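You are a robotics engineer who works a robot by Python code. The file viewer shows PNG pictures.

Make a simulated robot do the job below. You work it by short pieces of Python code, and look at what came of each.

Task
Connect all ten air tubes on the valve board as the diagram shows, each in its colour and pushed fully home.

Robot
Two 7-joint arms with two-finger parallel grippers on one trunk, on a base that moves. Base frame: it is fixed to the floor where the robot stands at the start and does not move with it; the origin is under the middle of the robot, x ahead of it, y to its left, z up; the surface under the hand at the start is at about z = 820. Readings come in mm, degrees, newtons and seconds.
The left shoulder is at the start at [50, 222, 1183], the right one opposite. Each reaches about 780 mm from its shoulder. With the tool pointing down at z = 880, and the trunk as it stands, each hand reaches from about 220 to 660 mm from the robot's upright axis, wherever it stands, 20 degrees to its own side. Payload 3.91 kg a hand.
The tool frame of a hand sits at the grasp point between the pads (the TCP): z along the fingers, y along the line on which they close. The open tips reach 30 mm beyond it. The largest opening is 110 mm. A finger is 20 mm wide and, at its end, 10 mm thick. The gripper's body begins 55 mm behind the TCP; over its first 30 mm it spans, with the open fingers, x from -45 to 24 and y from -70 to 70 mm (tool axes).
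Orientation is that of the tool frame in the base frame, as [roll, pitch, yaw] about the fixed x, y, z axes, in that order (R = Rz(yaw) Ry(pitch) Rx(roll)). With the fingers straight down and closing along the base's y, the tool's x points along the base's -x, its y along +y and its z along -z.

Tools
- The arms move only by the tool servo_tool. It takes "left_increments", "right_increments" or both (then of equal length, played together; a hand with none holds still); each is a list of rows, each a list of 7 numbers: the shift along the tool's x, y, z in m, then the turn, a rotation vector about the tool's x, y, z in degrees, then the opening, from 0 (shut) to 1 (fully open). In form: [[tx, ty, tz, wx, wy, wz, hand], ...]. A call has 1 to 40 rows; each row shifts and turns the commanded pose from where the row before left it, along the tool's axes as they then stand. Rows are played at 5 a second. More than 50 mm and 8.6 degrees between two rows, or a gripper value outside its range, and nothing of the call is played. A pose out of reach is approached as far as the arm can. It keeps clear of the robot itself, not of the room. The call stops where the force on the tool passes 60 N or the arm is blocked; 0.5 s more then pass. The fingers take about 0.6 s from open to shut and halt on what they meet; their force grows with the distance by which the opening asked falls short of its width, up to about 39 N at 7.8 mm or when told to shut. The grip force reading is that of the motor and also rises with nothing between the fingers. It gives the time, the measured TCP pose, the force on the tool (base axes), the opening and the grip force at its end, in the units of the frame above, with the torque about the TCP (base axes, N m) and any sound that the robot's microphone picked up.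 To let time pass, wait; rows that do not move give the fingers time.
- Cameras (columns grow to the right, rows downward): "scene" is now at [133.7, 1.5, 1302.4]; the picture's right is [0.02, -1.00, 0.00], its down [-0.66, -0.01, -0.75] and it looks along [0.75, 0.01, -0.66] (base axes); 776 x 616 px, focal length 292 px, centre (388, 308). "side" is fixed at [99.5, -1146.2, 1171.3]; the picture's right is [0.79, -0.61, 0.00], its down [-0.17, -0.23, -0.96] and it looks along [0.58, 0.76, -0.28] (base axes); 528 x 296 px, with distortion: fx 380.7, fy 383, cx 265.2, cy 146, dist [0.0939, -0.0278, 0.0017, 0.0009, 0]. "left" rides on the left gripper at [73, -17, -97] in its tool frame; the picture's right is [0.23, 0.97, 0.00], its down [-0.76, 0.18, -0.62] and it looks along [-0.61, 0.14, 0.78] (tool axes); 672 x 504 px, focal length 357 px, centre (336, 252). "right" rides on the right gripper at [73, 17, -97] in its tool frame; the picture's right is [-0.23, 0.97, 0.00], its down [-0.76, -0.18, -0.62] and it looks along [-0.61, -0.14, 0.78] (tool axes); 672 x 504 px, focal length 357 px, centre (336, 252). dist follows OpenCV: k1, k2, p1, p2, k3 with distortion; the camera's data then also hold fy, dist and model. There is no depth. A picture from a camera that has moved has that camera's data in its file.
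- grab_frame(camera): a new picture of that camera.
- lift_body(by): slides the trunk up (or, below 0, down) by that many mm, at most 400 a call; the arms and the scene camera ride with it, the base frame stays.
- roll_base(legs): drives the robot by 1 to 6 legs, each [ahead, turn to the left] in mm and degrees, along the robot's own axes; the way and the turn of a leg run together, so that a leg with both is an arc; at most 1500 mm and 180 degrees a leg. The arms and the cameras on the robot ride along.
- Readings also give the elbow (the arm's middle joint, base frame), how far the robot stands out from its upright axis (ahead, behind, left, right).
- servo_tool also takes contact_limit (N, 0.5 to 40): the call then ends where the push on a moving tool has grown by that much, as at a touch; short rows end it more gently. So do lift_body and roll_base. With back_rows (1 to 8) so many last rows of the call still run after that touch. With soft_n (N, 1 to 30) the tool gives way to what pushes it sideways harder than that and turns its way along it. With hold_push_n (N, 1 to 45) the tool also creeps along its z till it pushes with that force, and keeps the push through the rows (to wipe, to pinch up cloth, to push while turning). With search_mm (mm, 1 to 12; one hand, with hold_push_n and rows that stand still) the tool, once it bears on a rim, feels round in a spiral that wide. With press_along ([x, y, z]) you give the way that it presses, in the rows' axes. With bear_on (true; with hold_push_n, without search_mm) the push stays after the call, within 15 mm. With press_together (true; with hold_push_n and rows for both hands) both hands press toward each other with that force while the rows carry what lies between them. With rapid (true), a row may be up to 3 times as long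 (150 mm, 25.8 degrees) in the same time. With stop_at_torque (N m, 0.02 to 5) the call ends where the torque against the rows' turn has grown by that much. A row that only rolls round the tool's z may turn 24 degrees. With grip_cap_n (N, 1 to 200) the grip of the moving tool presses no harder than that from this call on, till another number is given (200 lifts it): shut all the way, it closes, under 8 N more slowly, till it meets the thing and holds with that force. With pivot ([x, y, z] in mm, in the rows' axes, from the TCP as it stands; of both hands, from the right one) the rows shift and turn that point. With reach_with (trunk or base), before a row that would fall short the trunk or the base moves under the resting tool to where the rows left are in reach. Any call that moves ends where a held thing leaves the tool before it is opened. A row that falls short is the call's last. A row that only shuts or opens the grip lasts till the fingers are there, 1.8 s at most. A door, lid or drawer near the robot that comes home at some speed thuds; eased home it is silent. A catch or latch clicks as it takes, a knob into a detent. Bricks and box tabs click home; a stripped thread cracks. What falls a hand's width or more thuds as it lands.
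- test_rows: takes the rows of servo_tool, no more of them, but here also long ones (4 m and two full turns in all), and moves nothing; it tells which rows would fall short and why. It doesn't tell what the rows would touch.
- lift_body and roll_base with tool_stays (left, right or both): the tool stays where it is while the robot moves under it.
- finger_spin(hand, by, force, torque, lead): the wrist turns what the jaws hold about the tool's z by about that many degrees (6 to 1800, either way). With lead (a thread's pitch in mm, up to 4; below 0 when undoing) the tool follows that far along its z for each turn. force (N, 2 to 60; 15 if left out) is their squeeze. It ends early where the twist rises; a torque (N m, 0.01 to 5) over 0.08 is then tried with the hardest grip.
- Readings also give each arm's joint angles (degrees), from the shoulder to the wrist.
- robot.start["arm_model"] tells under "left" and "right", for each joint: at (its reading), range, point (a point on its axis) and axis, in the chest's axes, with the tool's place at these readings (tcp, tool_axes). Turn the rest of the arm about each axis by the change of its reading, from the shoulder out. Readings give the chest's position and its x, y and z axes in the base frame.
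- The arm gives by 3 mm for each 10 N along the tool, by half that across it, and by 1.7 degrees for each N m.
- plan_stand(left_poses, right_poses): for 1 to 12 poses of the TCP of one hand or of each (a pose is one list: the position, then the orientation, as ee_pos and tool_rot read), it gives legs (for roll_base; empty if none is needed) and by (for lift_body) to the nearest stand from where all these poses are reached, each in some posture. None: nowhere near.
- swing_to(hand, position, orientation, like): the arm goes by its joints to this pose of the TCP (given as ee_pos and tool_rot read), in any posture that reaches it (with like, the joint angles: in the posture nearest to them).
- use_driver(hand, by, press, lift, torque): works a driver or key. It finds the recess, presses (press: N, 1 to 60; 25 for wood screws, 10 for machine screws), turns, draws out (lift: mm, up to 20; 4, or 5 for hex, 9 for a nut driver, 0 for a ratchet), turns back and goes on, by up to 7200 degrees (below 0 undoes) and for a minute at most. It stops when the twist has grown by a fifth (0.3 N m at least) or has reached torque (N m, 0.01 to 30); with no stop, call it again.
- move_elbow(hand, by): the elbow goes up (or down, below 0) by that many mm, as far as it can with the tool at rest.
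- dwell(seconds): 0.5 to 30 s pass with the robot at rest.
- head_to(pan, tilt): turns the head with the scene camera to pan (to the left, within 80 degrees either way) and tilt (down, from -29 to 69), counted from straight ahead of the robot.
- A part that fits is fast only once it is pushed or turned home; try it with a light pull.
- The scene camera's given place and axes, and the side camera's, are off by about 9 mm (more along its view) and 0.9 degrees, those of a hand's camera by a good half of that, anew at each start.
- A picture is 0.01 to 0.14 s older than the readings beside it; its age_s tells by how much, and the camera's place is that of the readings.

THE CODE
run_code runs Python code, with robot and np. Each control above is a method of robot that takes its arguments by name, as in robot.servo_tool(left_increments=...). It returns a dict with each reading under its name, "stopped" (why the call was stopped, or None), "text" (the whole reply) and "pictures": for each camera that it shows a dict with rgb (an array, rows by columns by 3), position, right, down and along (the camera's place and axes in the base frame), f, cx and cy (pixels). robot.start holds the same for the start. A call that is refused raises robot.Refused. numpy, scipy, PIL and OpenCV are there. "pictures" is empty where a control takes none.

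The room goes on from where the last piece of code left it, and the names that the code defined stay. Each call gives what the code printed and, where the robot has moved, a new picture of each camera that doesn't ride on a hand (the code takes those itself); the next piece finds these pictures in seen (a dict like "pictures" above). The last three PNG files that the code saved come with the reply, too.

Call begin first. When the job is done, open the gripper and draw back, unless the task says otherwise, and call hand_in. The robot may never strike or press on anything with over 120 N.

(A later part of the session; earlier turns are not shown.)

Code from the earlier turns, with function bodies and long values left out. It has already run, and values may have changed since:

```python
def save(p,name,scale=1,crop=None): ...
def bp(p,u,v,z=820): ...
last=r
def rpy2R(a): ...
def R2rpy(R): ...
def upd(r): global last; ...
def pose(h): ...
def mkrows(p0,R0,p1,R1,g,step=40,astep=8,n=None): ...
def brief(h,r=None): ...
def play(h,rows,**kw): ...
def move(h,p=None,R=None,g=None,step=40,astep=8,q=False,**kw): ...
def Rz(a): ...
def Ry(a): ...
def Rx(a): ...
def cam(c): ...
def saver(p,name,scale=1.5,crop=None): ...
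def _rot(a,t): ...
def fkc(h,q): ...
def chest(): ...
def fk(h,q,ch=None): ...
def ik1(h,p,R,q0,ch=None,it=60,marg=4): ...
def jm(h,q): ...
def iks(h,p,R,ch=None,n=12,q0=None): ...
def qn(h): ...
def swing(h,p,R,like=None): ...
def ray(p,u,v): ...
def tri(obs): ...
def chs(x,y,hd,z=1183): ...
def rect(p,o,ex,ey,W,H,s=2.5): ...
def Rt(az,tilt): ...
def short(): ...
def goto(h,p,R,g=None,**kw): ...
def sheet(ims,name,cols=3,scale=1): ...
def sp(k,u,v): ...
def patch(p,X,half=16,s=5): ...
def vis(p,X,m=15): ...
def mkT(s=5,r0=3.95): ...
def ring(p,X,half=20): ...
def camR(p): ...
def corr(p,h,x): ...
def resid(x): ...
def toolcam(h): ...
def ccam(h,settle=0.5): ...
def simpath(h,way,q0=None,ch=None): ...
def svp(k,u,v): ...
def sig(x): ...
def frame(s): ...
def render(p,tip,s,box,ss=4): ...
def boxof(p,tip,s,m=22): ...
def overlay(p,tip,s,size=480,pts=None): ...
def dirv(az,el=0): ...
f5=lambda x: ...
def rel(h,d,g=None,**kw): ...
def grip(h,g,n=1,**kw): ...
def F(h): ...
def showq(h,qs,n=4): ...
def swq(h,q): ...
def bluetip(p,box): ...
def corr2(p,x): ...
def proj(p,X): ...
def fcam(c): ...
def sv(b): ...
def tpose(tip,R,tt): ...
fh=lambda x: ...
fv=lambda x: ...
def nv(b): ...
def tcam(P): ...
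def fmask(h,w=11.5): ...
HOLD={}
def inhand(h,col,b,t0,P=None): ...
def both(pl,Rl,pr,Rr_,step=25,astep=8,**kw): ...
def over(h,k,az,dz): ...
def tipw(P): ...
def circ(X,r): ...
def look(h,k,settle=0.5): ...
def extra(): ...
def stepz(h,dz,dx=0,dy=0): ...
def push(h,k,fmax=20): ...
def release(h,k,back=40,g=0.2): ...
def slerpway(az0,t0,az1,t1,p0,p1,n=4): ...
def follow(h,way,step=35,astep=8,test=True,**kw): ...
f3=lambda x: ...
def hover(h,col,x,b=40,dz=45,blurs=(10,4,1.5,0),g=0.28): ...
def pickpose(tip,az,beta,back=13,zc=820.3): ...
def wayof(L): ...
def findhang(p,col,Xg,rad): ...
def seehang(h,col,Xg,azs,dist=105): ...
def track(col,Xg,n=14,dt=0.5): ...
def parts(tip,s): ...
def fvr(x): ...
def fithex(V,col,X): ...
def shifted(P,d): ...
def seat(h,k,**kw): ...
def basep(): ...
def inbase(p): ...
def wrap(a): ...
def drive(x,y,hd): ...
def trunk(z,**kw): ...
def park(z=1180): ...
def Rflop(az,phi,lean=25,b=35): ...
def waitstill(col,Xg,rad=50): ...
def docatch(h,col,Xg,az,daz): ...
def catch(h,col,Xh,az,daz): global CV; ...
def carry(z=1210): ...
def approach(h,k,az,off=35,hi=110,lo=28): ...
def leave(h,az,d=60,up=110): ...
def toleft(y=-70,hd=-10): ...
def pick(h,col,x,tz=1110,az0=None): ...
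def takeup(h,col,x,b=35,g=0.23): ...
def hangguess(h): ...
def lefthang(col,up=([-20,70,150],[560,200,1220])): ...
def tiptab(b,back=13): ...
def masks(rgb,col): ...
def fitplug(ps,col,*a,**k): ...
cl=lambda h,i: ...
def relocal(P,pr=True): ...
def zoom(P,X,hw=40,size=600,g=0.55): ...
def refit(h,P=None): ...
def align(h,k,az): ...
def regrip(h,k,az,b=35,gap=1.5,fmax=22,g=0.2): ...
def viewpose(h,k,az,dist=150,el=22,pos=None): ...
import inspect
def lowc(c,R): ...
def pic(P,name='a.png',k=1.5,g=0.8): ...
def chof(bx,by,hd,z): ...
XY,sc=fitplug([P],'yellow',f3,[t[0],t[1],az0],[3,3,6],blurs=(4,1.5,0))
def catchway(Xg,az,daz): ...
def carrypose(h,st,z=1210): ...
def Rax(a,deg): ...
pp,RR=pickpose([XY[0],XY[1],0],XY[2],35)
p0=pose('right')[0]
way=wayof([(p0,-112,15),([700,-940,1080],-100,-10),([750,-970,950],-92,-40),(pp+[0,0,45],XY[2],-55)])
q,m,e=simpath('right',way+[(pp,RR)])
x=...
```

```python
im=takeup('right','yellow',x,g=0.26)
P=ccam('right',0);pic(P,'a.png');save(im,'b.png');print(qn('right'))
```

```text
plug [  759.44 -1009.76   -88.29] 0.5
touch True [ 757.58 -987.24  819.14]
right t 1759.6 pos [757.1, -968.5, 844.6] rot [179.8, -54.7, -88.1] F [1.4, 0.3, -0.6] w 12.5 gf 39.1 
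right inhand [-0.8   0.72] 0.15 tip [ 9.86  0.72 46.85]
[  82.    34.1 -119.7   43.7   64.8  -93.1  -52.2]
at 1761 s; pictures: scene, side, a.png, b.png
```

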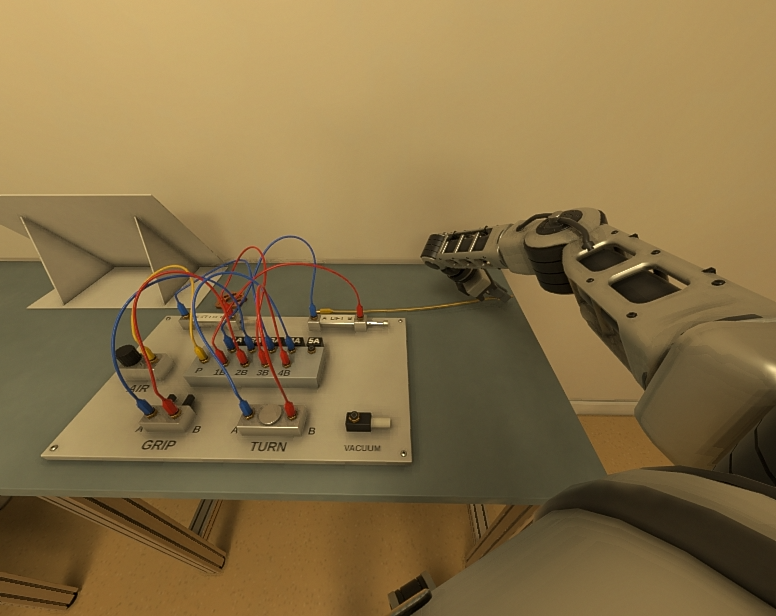

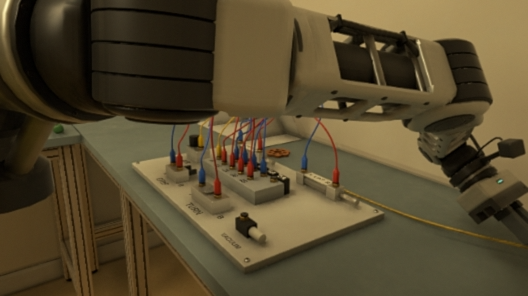

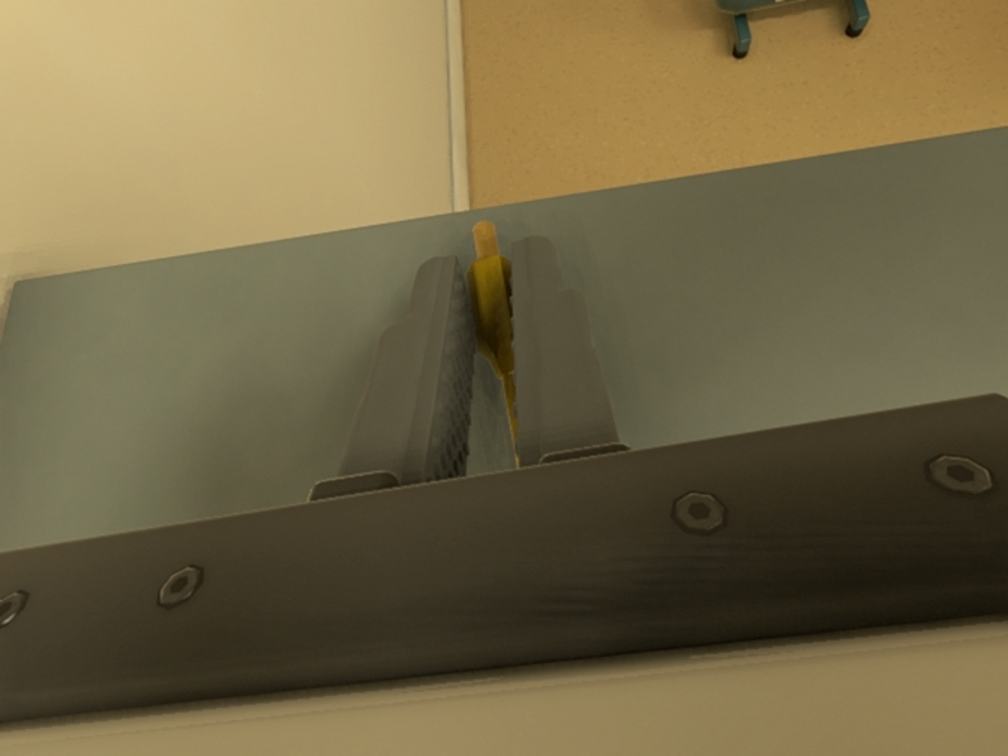

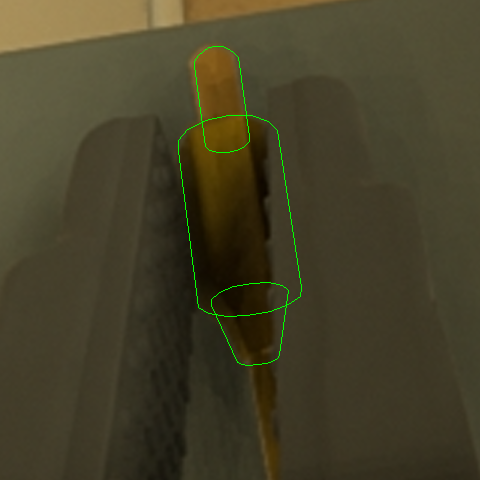

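```python
p,R=pose('right')
way=wayof([(p,-88,-55),([780,-960,960],-68,-55),([790,-900,1090],-50,-55),([775,-850,1200],-43,-50)])
print(simpath('right',way))
print(follow('right',way,step=20))
trunk(1238);brief('right');brief('left')
```

```text
(array([ 116.41,   42.66, -100.4 ,   74.87,   55.27, -103.88,  -94.73]), np.float64(11.1), np.float64(0.0))
True
right t 1767.7 pos [775.3, -847.8, 1282.4] rot [-180.0, -50.1, -43.0] F [0.1, 0.1, -0.4] w 12.6 gf 38.7 
left t 1767.7 pos [347.1, -334.8, 1273.2] rot [-179.7, 14.9, 157.6] F [0.3, 0.0, -0.4] w 20.7 gf 0.0
at 1768 s; pictures: scene, side
```

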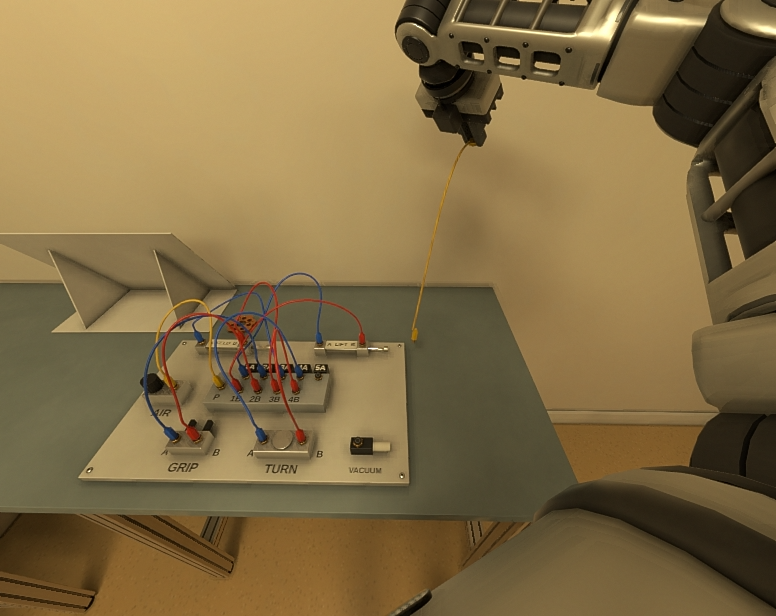

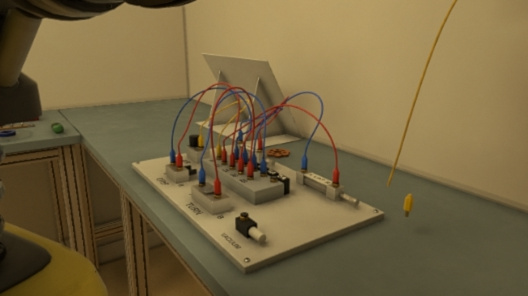

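```python
upd(robot.dwell(seconds=6));b=fcam('side');pic(b,'a.png',2);print(extra())
```

```text
[]
at 1778 s; pictures: scene, side, a.png
```

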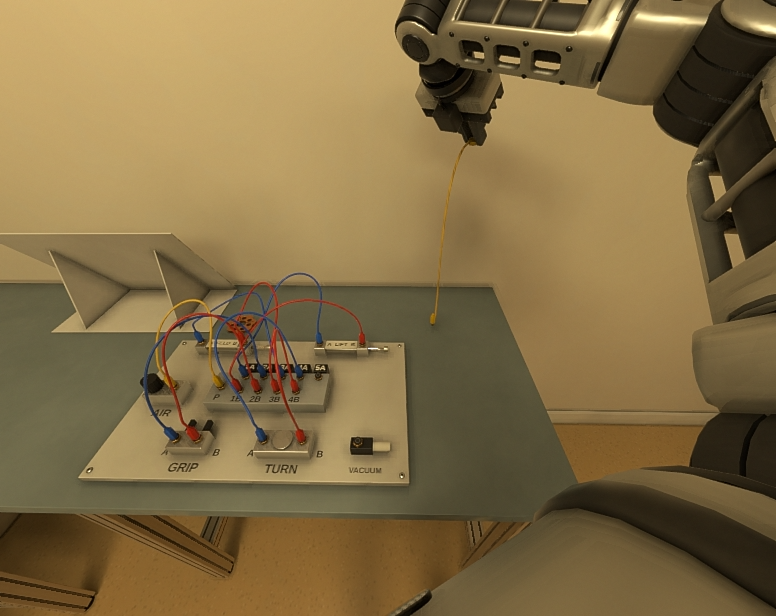

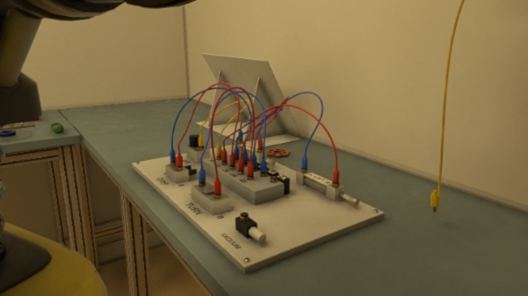

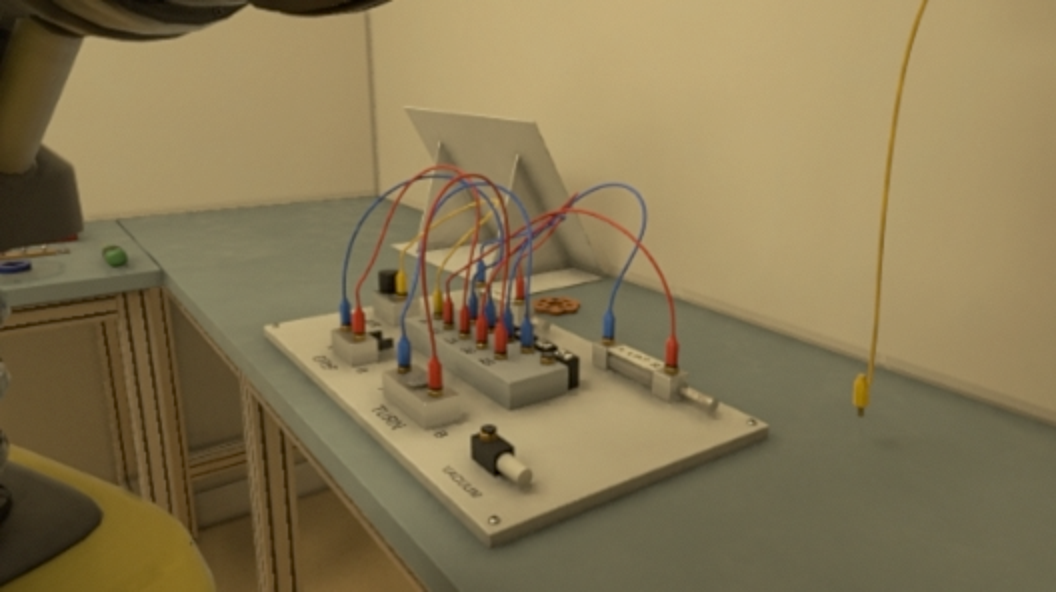

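```python
p,R=pose('right')
way=wayof([(p,-43,-50),([700,-800,1335],-35,-25)])
print(simpath('right',way));print(follow('right',way,step=14,astep=4))
bx,by,_=basep();drive(bx,by,10);p,R=pose('right')
way=wayof([(p,-47,-25),([590,-900,1350],-70,0),([530,-885,1390],-85,10)])
print(simpath('right',way));print(follow('right',way,step=14,astep=4));brief('right')
upd(robot.head_to(pan=-15,tilt=30));upd(robot.dwell(seconds=8))
Xg=waitstill('yellow',hangguess('right')+[0,0,5]);print(hangguess('right'))
```

```text
(array([ 129.85,   38.57, -103.1 ,   69.31,   88.4 , -109.9 , -100.11]), np.float64(5.1), np.float64(0.0))
True
base [  94.6 -687.5   10.1] None
(array([ 146.75,   45.32, -109.88,   75.73,  132.28, -114.  ,  -48.26]), np.float64(1.0), np.float64(0.0))
True
right t 1790.0 pos [528.8, -885.0, 1390.1] rot [179.7, 10.0, -84.7] F [0.5, -0.4, 0.6] w 12.6 gf 38.5 
still after 2 [ 537.28 -804.89  982.38] [1.2, 1.2] px 437 406 356 148
[ 521.44 -815.05  987.05]
at 1802 s; pictures: scene, side
```

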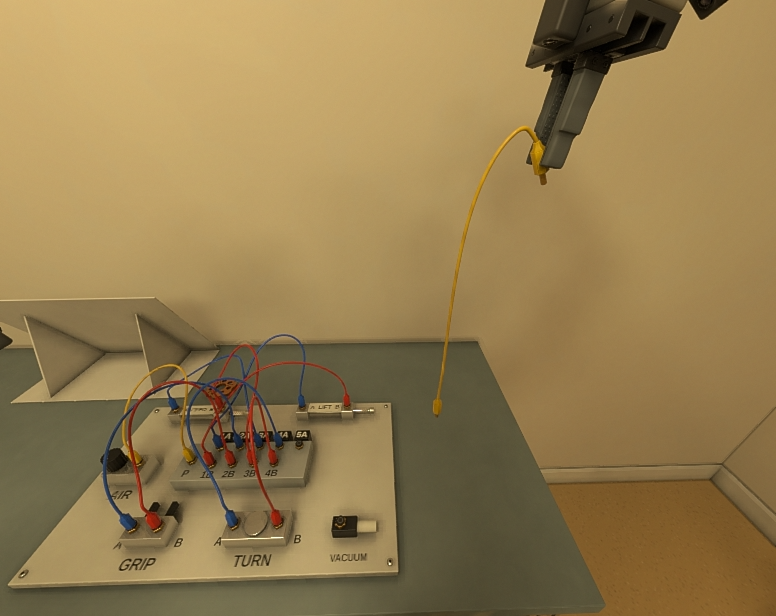

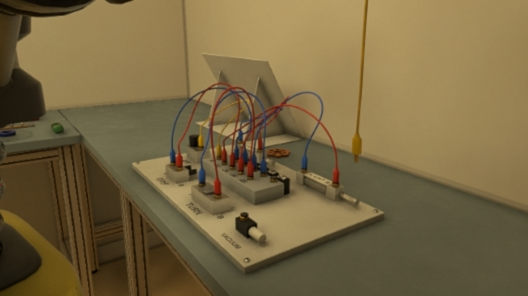

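```python
w=[(np.array([450,-600,1190.]),Rt(135,20))]+catchway(Xg,90,45);print(simpath('left',w))
goto('left',[450,-600,1190],Rt(135,20),g=0.8,step=25)
ims=docatch('left','yellow',Xg,90,45);sheet(ims,'a.png',cols=3)
```

```text
(array([ 77.86,  -0.75, -84.5 ,  74.67,  93.22, -60.87, -29.5 ]), np.float64(13.9), np.float64(0.0))
rough [ 533.65 -803.85  992.77] [0.5, 0.5] guess [ 537.28 -804.89  982.38]
hang [ 533.79 -804.25  988.66] 0.45
corner az -107.78806433590088 -> 72.21193566409912 0.45
in fingers [16.46  2.23 48.88] beta 34.7 side 1.8 0.49
left t 1818.2 pos [537.5, -792.2, 1033.5] rot [-180.0, 35.4, 75.1] F [-0.3, 0.0, -1.3] w 11.5 gf 39.6 
left inhand [ 0.89 -0.65] 0.23 tip [17.6  -0.65 46.39]
at 1818 s; pictures: scene, side, a.png
```

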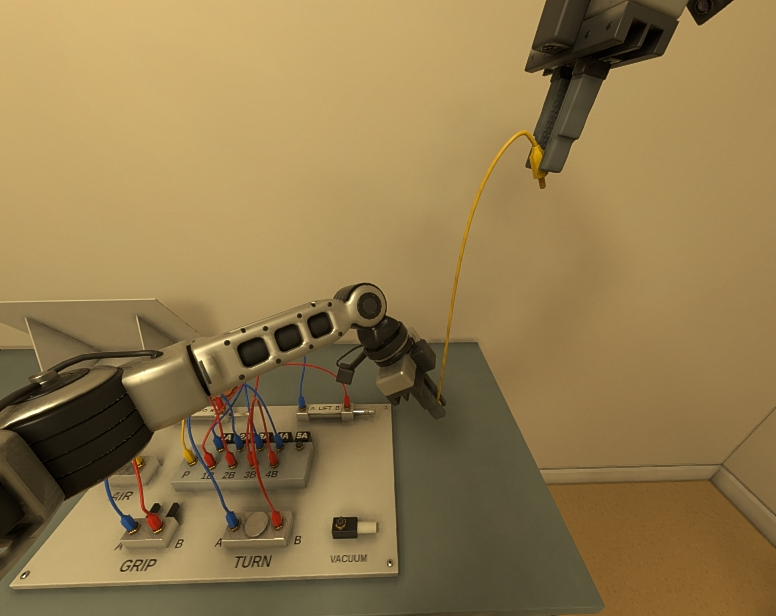

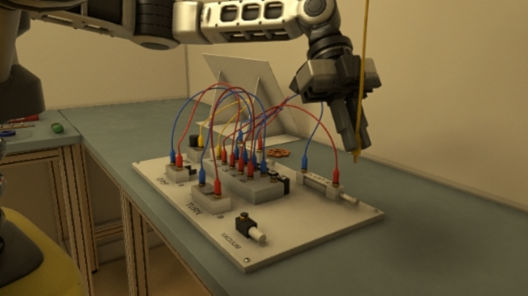

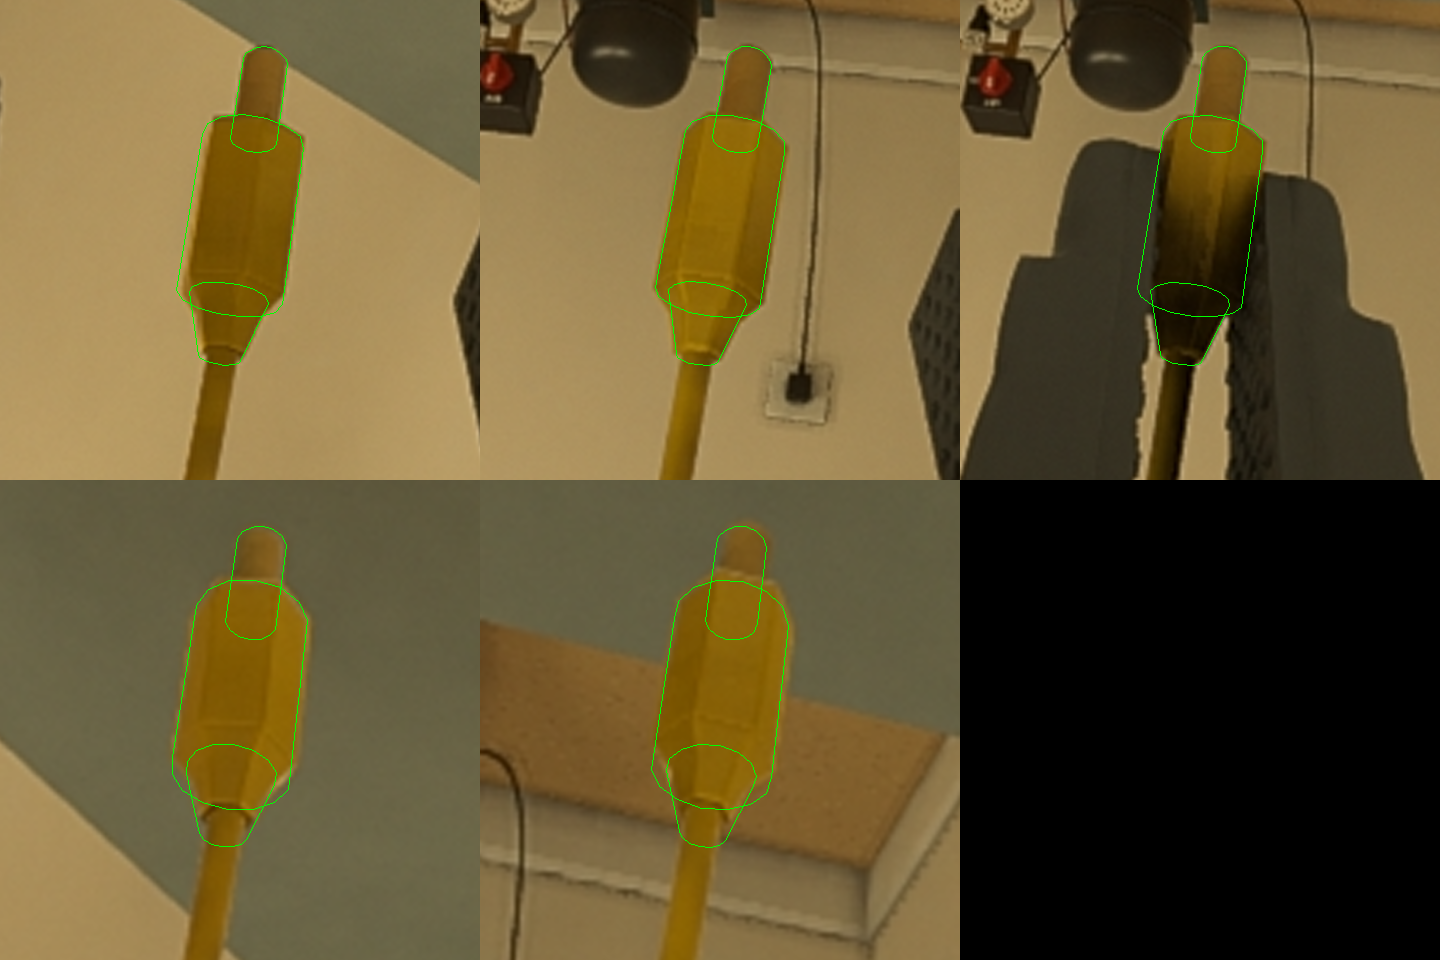

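```python
both([505,-720,1160],Rt(105,35),[510,-880,1300],Rt(-103,30),step=15);carry(1230);upd(robot.dwell(seconds=1))
im=inhand('right','yellow',35,tiptab(35)-0.8*nv(35));save(im,'a.png')
for st in [(0,-560,0,1200),(0,-620,0,1200),(10,-680,5,1200),(95,-687,10,1200)]:
    ch=chof(*st);print(st)
    for az in (-105,-115):
        p,R=over('right','5A',az,28);q,m,e=simpath('right',[(p+dirv(az)*70+[0,0,200],R),(p+dirv(az)*70,R),(p-[0,0,45],R)],qn('right'),ch);J=fk('right',q,ch)[2];print(' R',az,np.round(q),m,e,np.round(J[3]),np.round(J[5]))
    for az in (180,195,205):
        p,R=over('left','VAC',az,28);q,m,e=simpath('left',[(np.array([365,-600,1100.]),Rt(160,35)),(p+dirv(az)*35+[0,0,100],R),(p+dirv(az)*35,R),(p-[0,0,45],R)],qn('left'),ch);J=fk('left',q,ch)[2];print(' L',az,np.round(q),m,e,np.round(J[3]),np.round(J[5]))
```

```text
right inhand [-0.49  0.86] 0.15 tip [ 9.38  0.86 47.57]
(0, -560, 0, 1200)
 R -105 [ 72.  17. -85.  57. 100. -53. -44.] 28.9 0.0 [ 326. -851. 1112.] [ 553. -680. 1057.]
 R -115 [ 74.  20. -91.  65.  93. -46. -25.] 27.7 0.0 [ 325. -864. 1120.] [ 532. -673. 1057.]
 L 180 [  81.   -3. -110.   91.   45.  -78.  107.] 15.6 0.0 [ 342. -371. 1147.] [ 329. -642. 1050.]
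 L 195 [  82.   -9. -111.   83.   51.  -84.  118.] 11.9 0.0 [ 337. -404. 1152.] [ 333. -674. 1050.]
 L 205 [  82.  -13. -111.   77.   56.  -88.  124.] 7.1 0.0 [ 332. -424. 1153.] [ 340. -693. 1050.]
(0, -620, 0, 1200)
 R -105 [ 72.   7. -86.  50.  98. -52. -41.] 29.3 0.0 [ 334. -861. 1111.] [ 553. -680. 1057.]
 R -115 [ 74.  10. -91.  58.  91. -45. -21.] 28.0 0.0 [ 335. -875. 1118.] [ 532. -673. 1057.]
 L 180 [  81.    9. -110.  102.   41.  -79.  106.] 11.3 0.0 [ 342. -371. 1146.] [ 329. -643. 1050.]
 L 195 [  83.    2. -112.   96.   48.  -84.  120.] 11.3 0.0 [ 345. -406. 1158.] [ 333. -674. 1050.]
 L 205 [  84.   -2. -113.   91.   54.  -87.  127.] 11.3 0.0 [ 345. -428. 1163.] [ 340. -693. 1050.]
(10, -680, 5, 1200)
 R -105 [ 73.   8. -89.  54.  94. -48. -31.] 28.6 0.0 [ 365. -892. 1114.] [ 553. -680. 1057.]
 R -115 [ 75.   9. -94.  61.  86. -43. -10.] 27.4 0.0 [ 367. -901. 1123.] [ 532. -673. 1057.]
 L 180 [  79.   16. -109.  108.   37.  -78.  101.] 7.3 0.0 [ 319. -368. 1138.] [ 329. -643. 1050.]
 L 195 [  82.    8. -112.  103.   44.  -84.  117.] 7.3 0.0 [ 331. -404. 1153.] [ 333. -674. 1050.]
 L 205 [  84.    4. -113.   99.   50.  -87.  125.] 7.3 0.0 [ 335. -427. 1162.] [ 340. -693. 1050.]
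(95, -687, 10, 1200)
 R -105 [  78.   23. -101.   87.   78.  -39.    3.] 26.8 0.0 [ 471. -945. 1138.] [ 553. -680. 1057.]
 R -115 [  80.   22. -104.   91.   65.  -40.   25.] 25.0 0.0 [ 473. -941. 1146.] [ 532. -673. 1057.]
 L 180 [  84.    9. -117.  121.   36.  -83.  116.] 1.0 0.08 [ 391. -382. 1158.] [ 329. -642. 1050.]
 L 195 [  87.    1. -119.  116.   45.  -87.  131.] 1.0 0.08 [ 400. -422. 1174.] [ 333. -674. 1050.]
 L 205 [  88.   -4. -119.  111.   52.  -90.  139.] 1.0 0.08 [ 403. -444. 1181.] [ 340. -693. 1050.]
at 1824 s; pictures: scene, side, a.png
```

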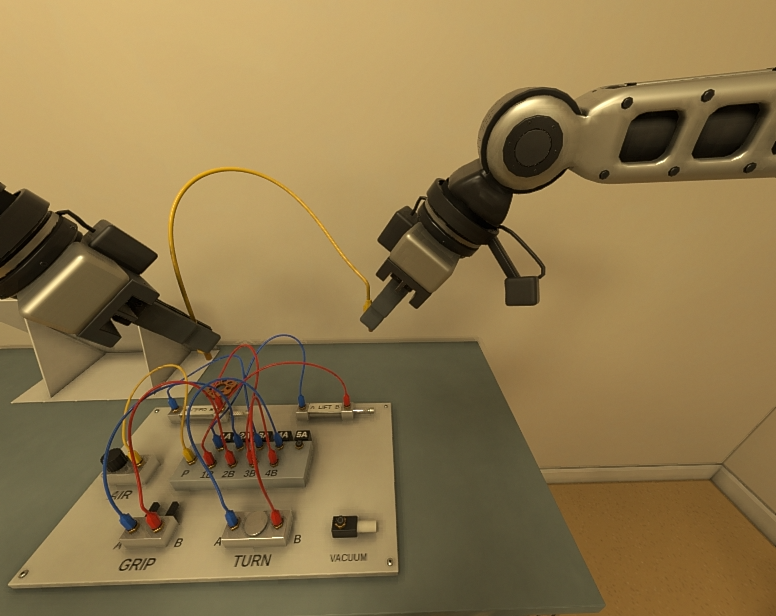

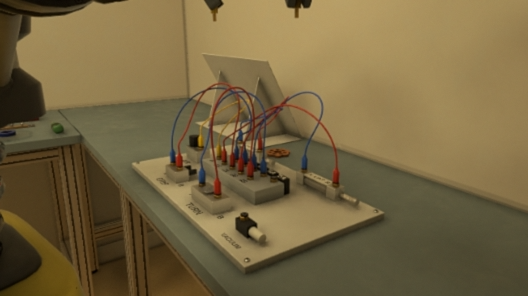

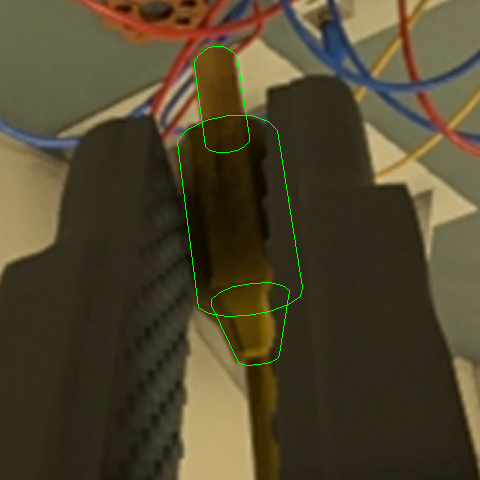

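```python
r=upd(robot.roll_base(legs=[[-45,0],[0,-45],[-70,0],[0,35]]));print(np.round(basep(),1),r['stopped'])
trunk(1205);upd(robot.head_to(pan=5,tilt=42))
az=-115;p,R=over('right','5A',az,28)
both([360,-590,1140],Rt(150,35),p+dirv(az)*75+[0,0,180],R,step=15)
brief('left');brief('right');print(qn('left'))
P=ccam('right');pic(P,'a.png')
```

```text
[  -6.3 -656.5    0.1] None
left t 1835.4 pos [358.8, -589.9, 1139.6] rot [179.7, 35.1, 149.7] F [-0.9, 0.4, -0.7] w 11.4 gf 38.7 
right t 1835.4 pos [546.6, -641.7, 1127.0] rot [179.9, 35.0, -115.3] F [-0.2, -0.3, 0.6] w 12.6 gf 39.5 
[103.1  42.  -80.5 135.2  78.  -80.7  65.7]
at 1836 s; pictures: scene, side, a.png
```

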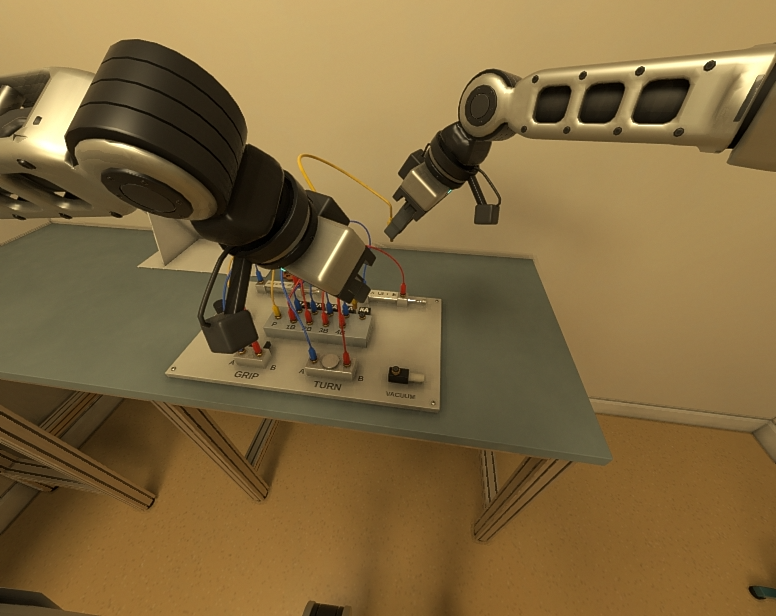

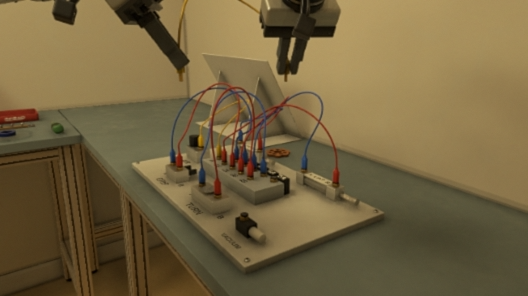

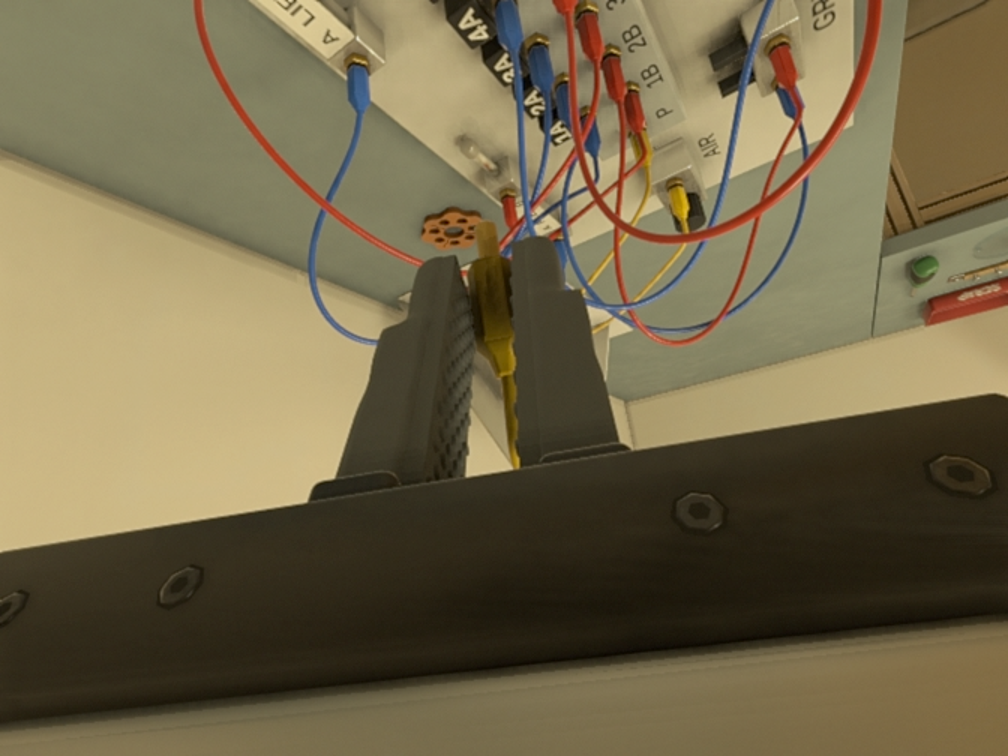

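```python
both([365,-625,1060],Rt(160,35),p+dirv(az)*75+[0,0,50],R,step=12,contact_limit=5);print(last['stopped'])
goto('right',p+dirv(az)*45+[0,0,6],R,step=10,contact_limit=5);print(last['stopped'])
goto('right',p,R,step=8,contact_limit=5);print(last['stopped'],F('right'))
P=relocal(ccam('right'));pic(P,'a.png')
im=align('right','5A',az);save(im,'b.png')
```

```text
None
None
None [-0.1 -0.1  0.5]
reloc ['5A'] [-0.74  0.29 -0.16]
right refit n,y [0.03 0.03] 0.16 width 12.6
reloc ['5A'] [ 0.32 -0.32 -0.14]
right 5A tip-port [ 0.65 -0.67 13.54] axis [ 0. -0. -1.] F [ 0.5  0.1 -0.2]
reloc ['5A'] [ 0.37 -0.53 -0.35]
right 5A tip-port [ 0.24 -0.33  4.7 ] axis [ 0. -0. -1.] F [-0.5  0.9  0.3]
at 1850 s; pictures: scene, side, a.png, b.png
```

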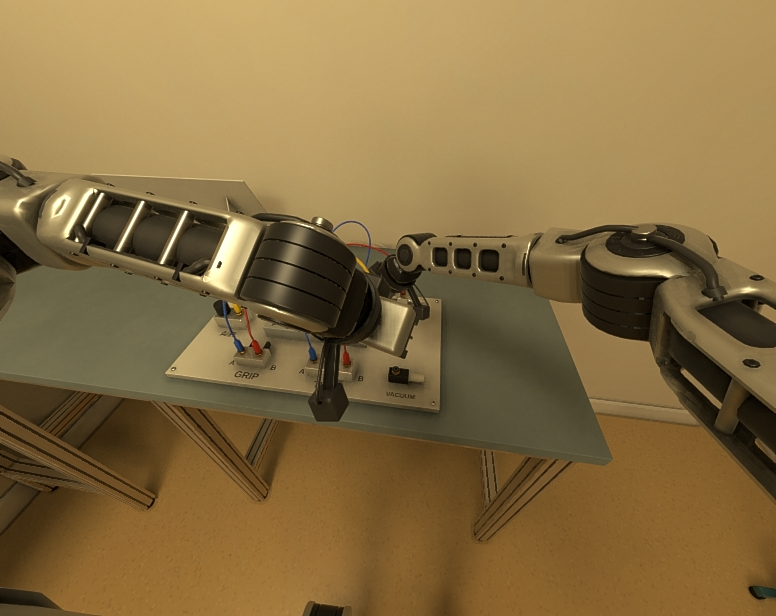

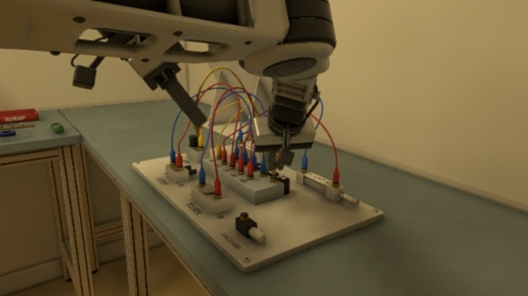

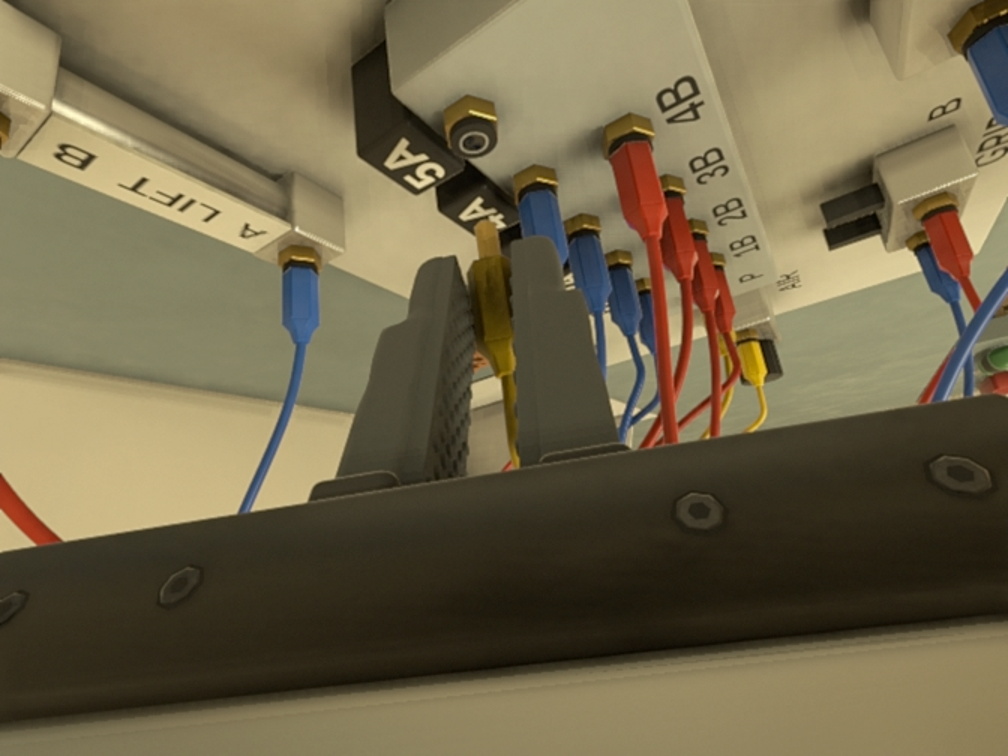

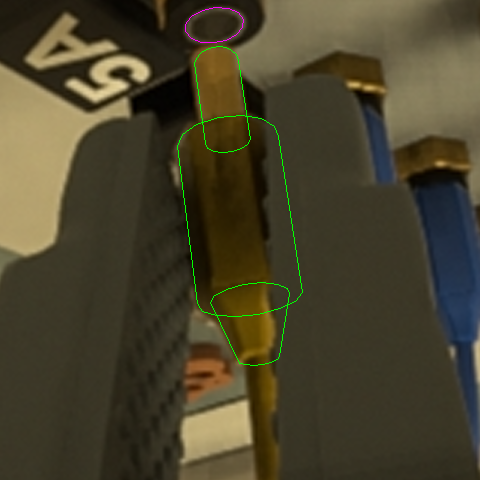

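```python
exec(inspect.getsource(push).replace('dep>-3.5 and f[2]>7.5','dep>-4.6 and f[2]>8'))
ok,ims=seat('right','5A',back=35,g=0.19);print(ok);sheet(ims,'a.png',cols=2)
```

```text
2/1.2:-0(1) | -0/-0.5:-1(1) | -2/-2.9:1(0) | -4/-3.2:3(1) | -6/-4.4:4(3) | -8/-6.1:5(2) | -10/-8.7:5(2) | -12/-9.6:6(1) | -14/-11.1:9(2) | -16/-9.7:11(1) | -18/-12.9:8(1) heard: snap | -20/-16.0:10(2) | -22/-16.1:13(2) | -24/-16.2:16(2) | -26/-16.3:20(4) | -28/-16.3:23(4)
reloc [] [0. 0. 0.]
right 5A tip-port [  1.53   1.05 -13.47] axis [ 0.02  0.02 -1.  ] F [-3.5 -0.3 23. ]
pull [6.3, 4.2, 1.8, -0.8, -2.5] rose 0.4 []
right t 1869.2 pos [568.0, -591.5, 932.9] rot [-179.8, 34.8, -114.8] F [-0.8, -0.6, 0.0] w 20.6 gf 0.1 
reloc [] [0. 0. 0.]
True
at 1870 s; pictures: scene, side, a.png
```

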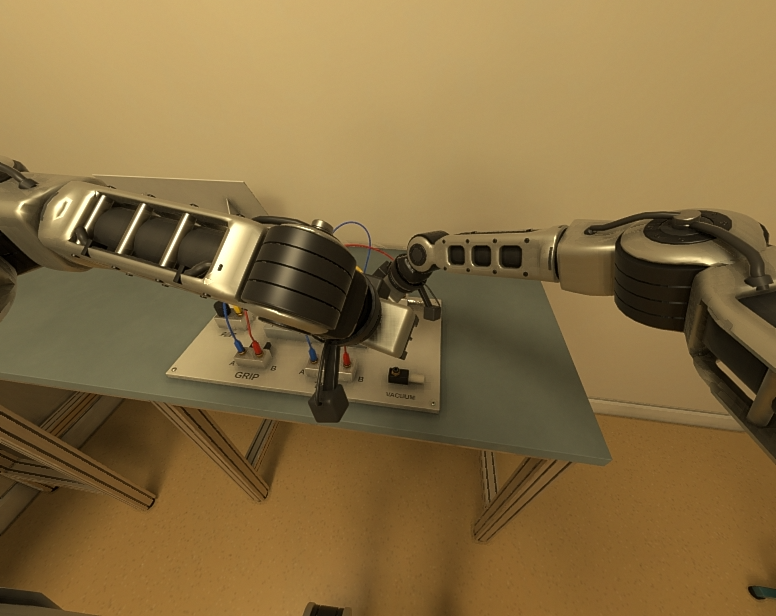

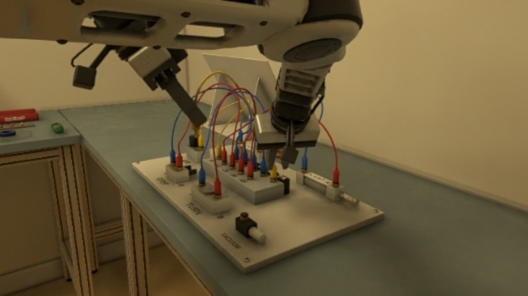

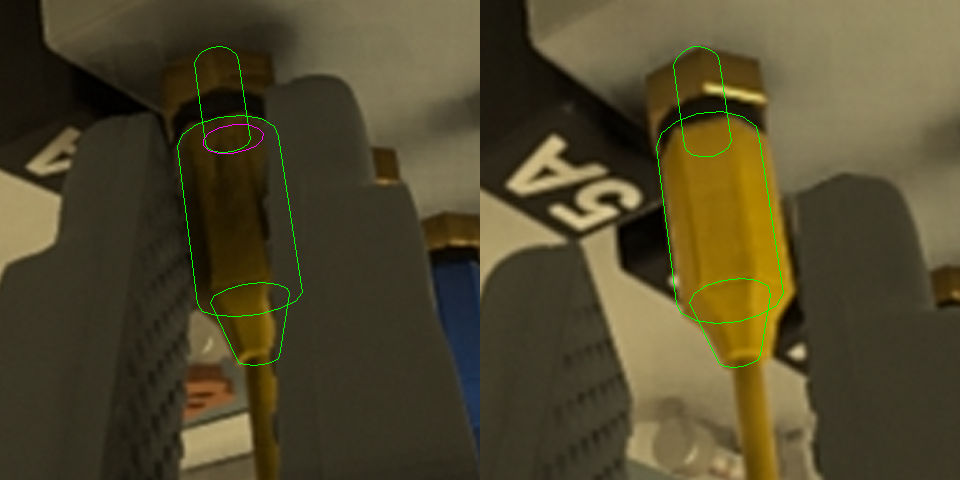

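```python
print(leave('right',-108,d=130,up=90))
goto('right',[500,-870,1130],Rt(-125,25),step=20)
b1=fcam('side')
az=198;p,R=over('left','VAC',az,28)
print(simpath('left',[(p+dirv(az)*50+[0,0,70],R),(p,R),(p-[0,0,45],R)]))
goto('left',p+dirv(az)*50+[0,0,70],R,step=10,astep=6,contact_limit=5);brief('left');print(qn('left'))
P=relocal(ccam('left'));pic(P,'a.png');pic(fcam('side'),'b.png',2)
```

```text
right t 1877.7 pos [528.9, -717.3, 1038.1] rot [-179.8, 34.8, -114.8] F [0.4, 0.2, 0.0] w 20.6 gf 0.2 
True
(array([  79.22,    8.86, -108.74,   98.67,   43.73,  -86.84,  117.85]), np.float64(14.4), np.float64(0.0))
left t 1883.4 pos [390.7, -662.1, 1010.6] rot [179.9, 34.7, -162.2] F [0.7, 0.0, -0.4] w 11.1 gf 38.9 
[  88.9    7.8  -98.5  112.2   56.4 -101.2  121.5]
reloc [] [0. 0. 0.]
at 1884 s; pictures: scene, side, a.png, b.png
```

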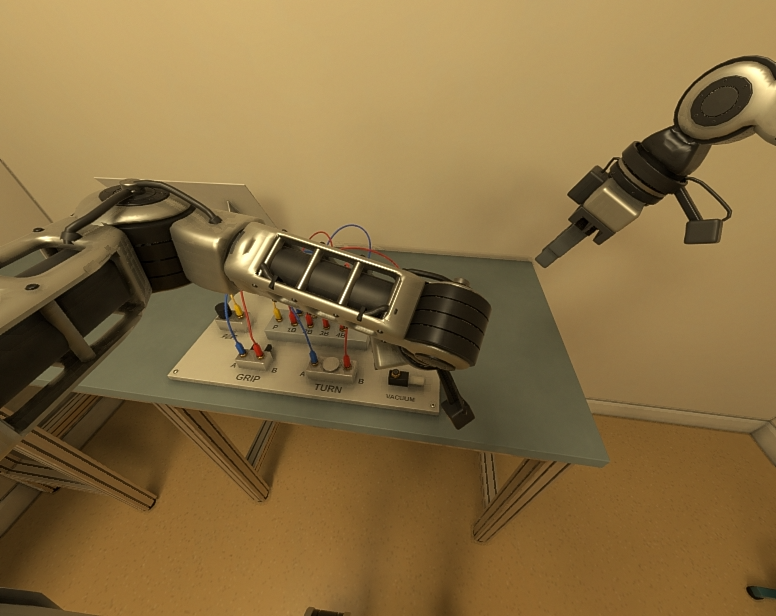

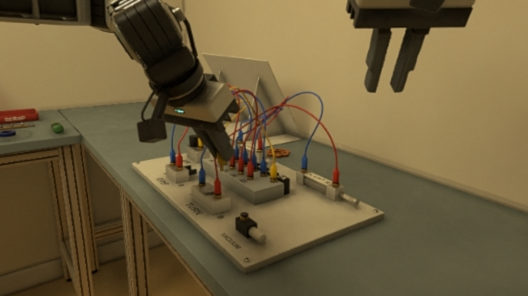

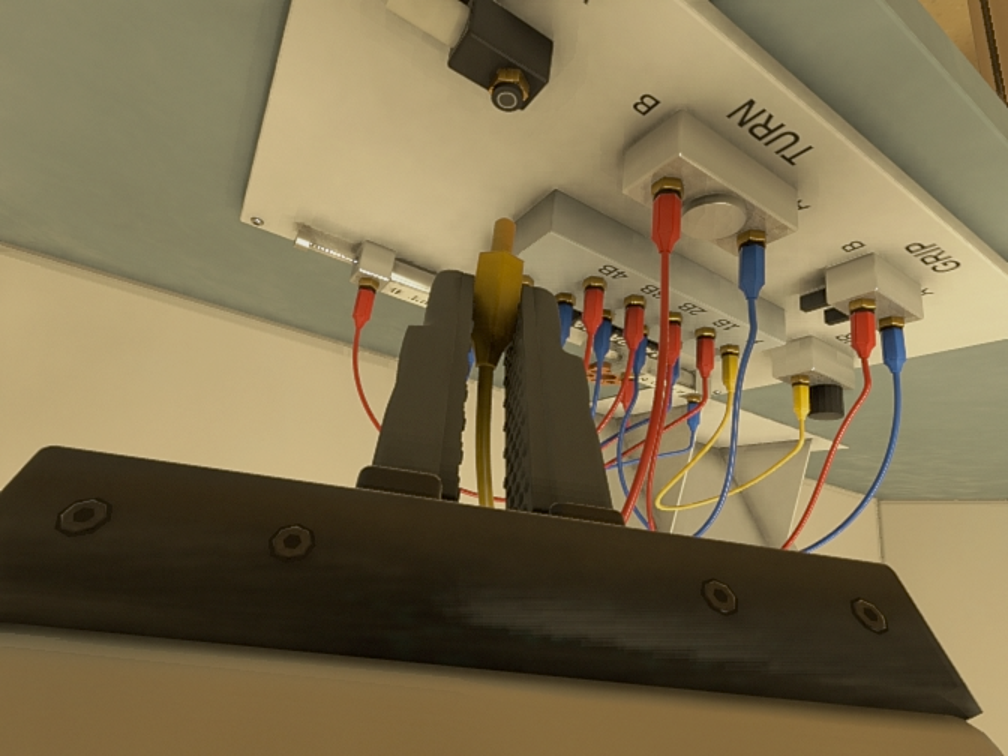

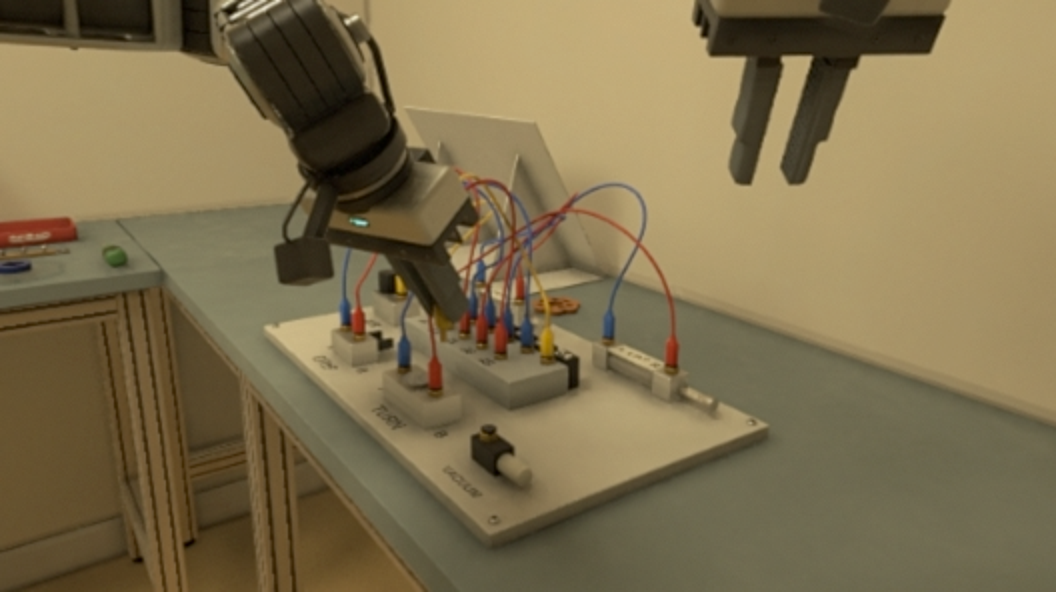

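```python
im0=refit('left')
p,R=over('left','VAC',az,28)
goto('left',p+dirv(az)*25+[0,0,10],R,step=10,contact_limit=5);print(last['stopped'])
goto('left',p,R,step=8,contact_limit=5);print(last['stopped'],F('left'))
im=align('left','VAC',az);sheet([im0,im],'b.png',cols=2);pic(HOLD['left']['P'],'a.png');print(HOLD['left']['tip'],HOLD['left']['b'])
```

```text
left refit n,y [ 3.54 -0.21] 0.23 width 11.1
None
None [-0.5  1.1 -0.3]
left refit n,y [-0.2  -0.06] 0.23 width 11.1
reloc [] [0. 0. 0.]
left VAC tip-port [ 0.08  0.11 13.99] axis [-0. -0. -1.] F [ 0.1 -0.2 -0.6]
reloc [] [0. 0. 0.]
left VAC tip-port [-0.07  0.29  3.77] axis [-0. -0. -1.] F [-0.3  1.1  0.1]
[20.51 -0.86 44.37] 34.722449992521284
at 1891 s; pictures: scene, side, b.png, a.png
```

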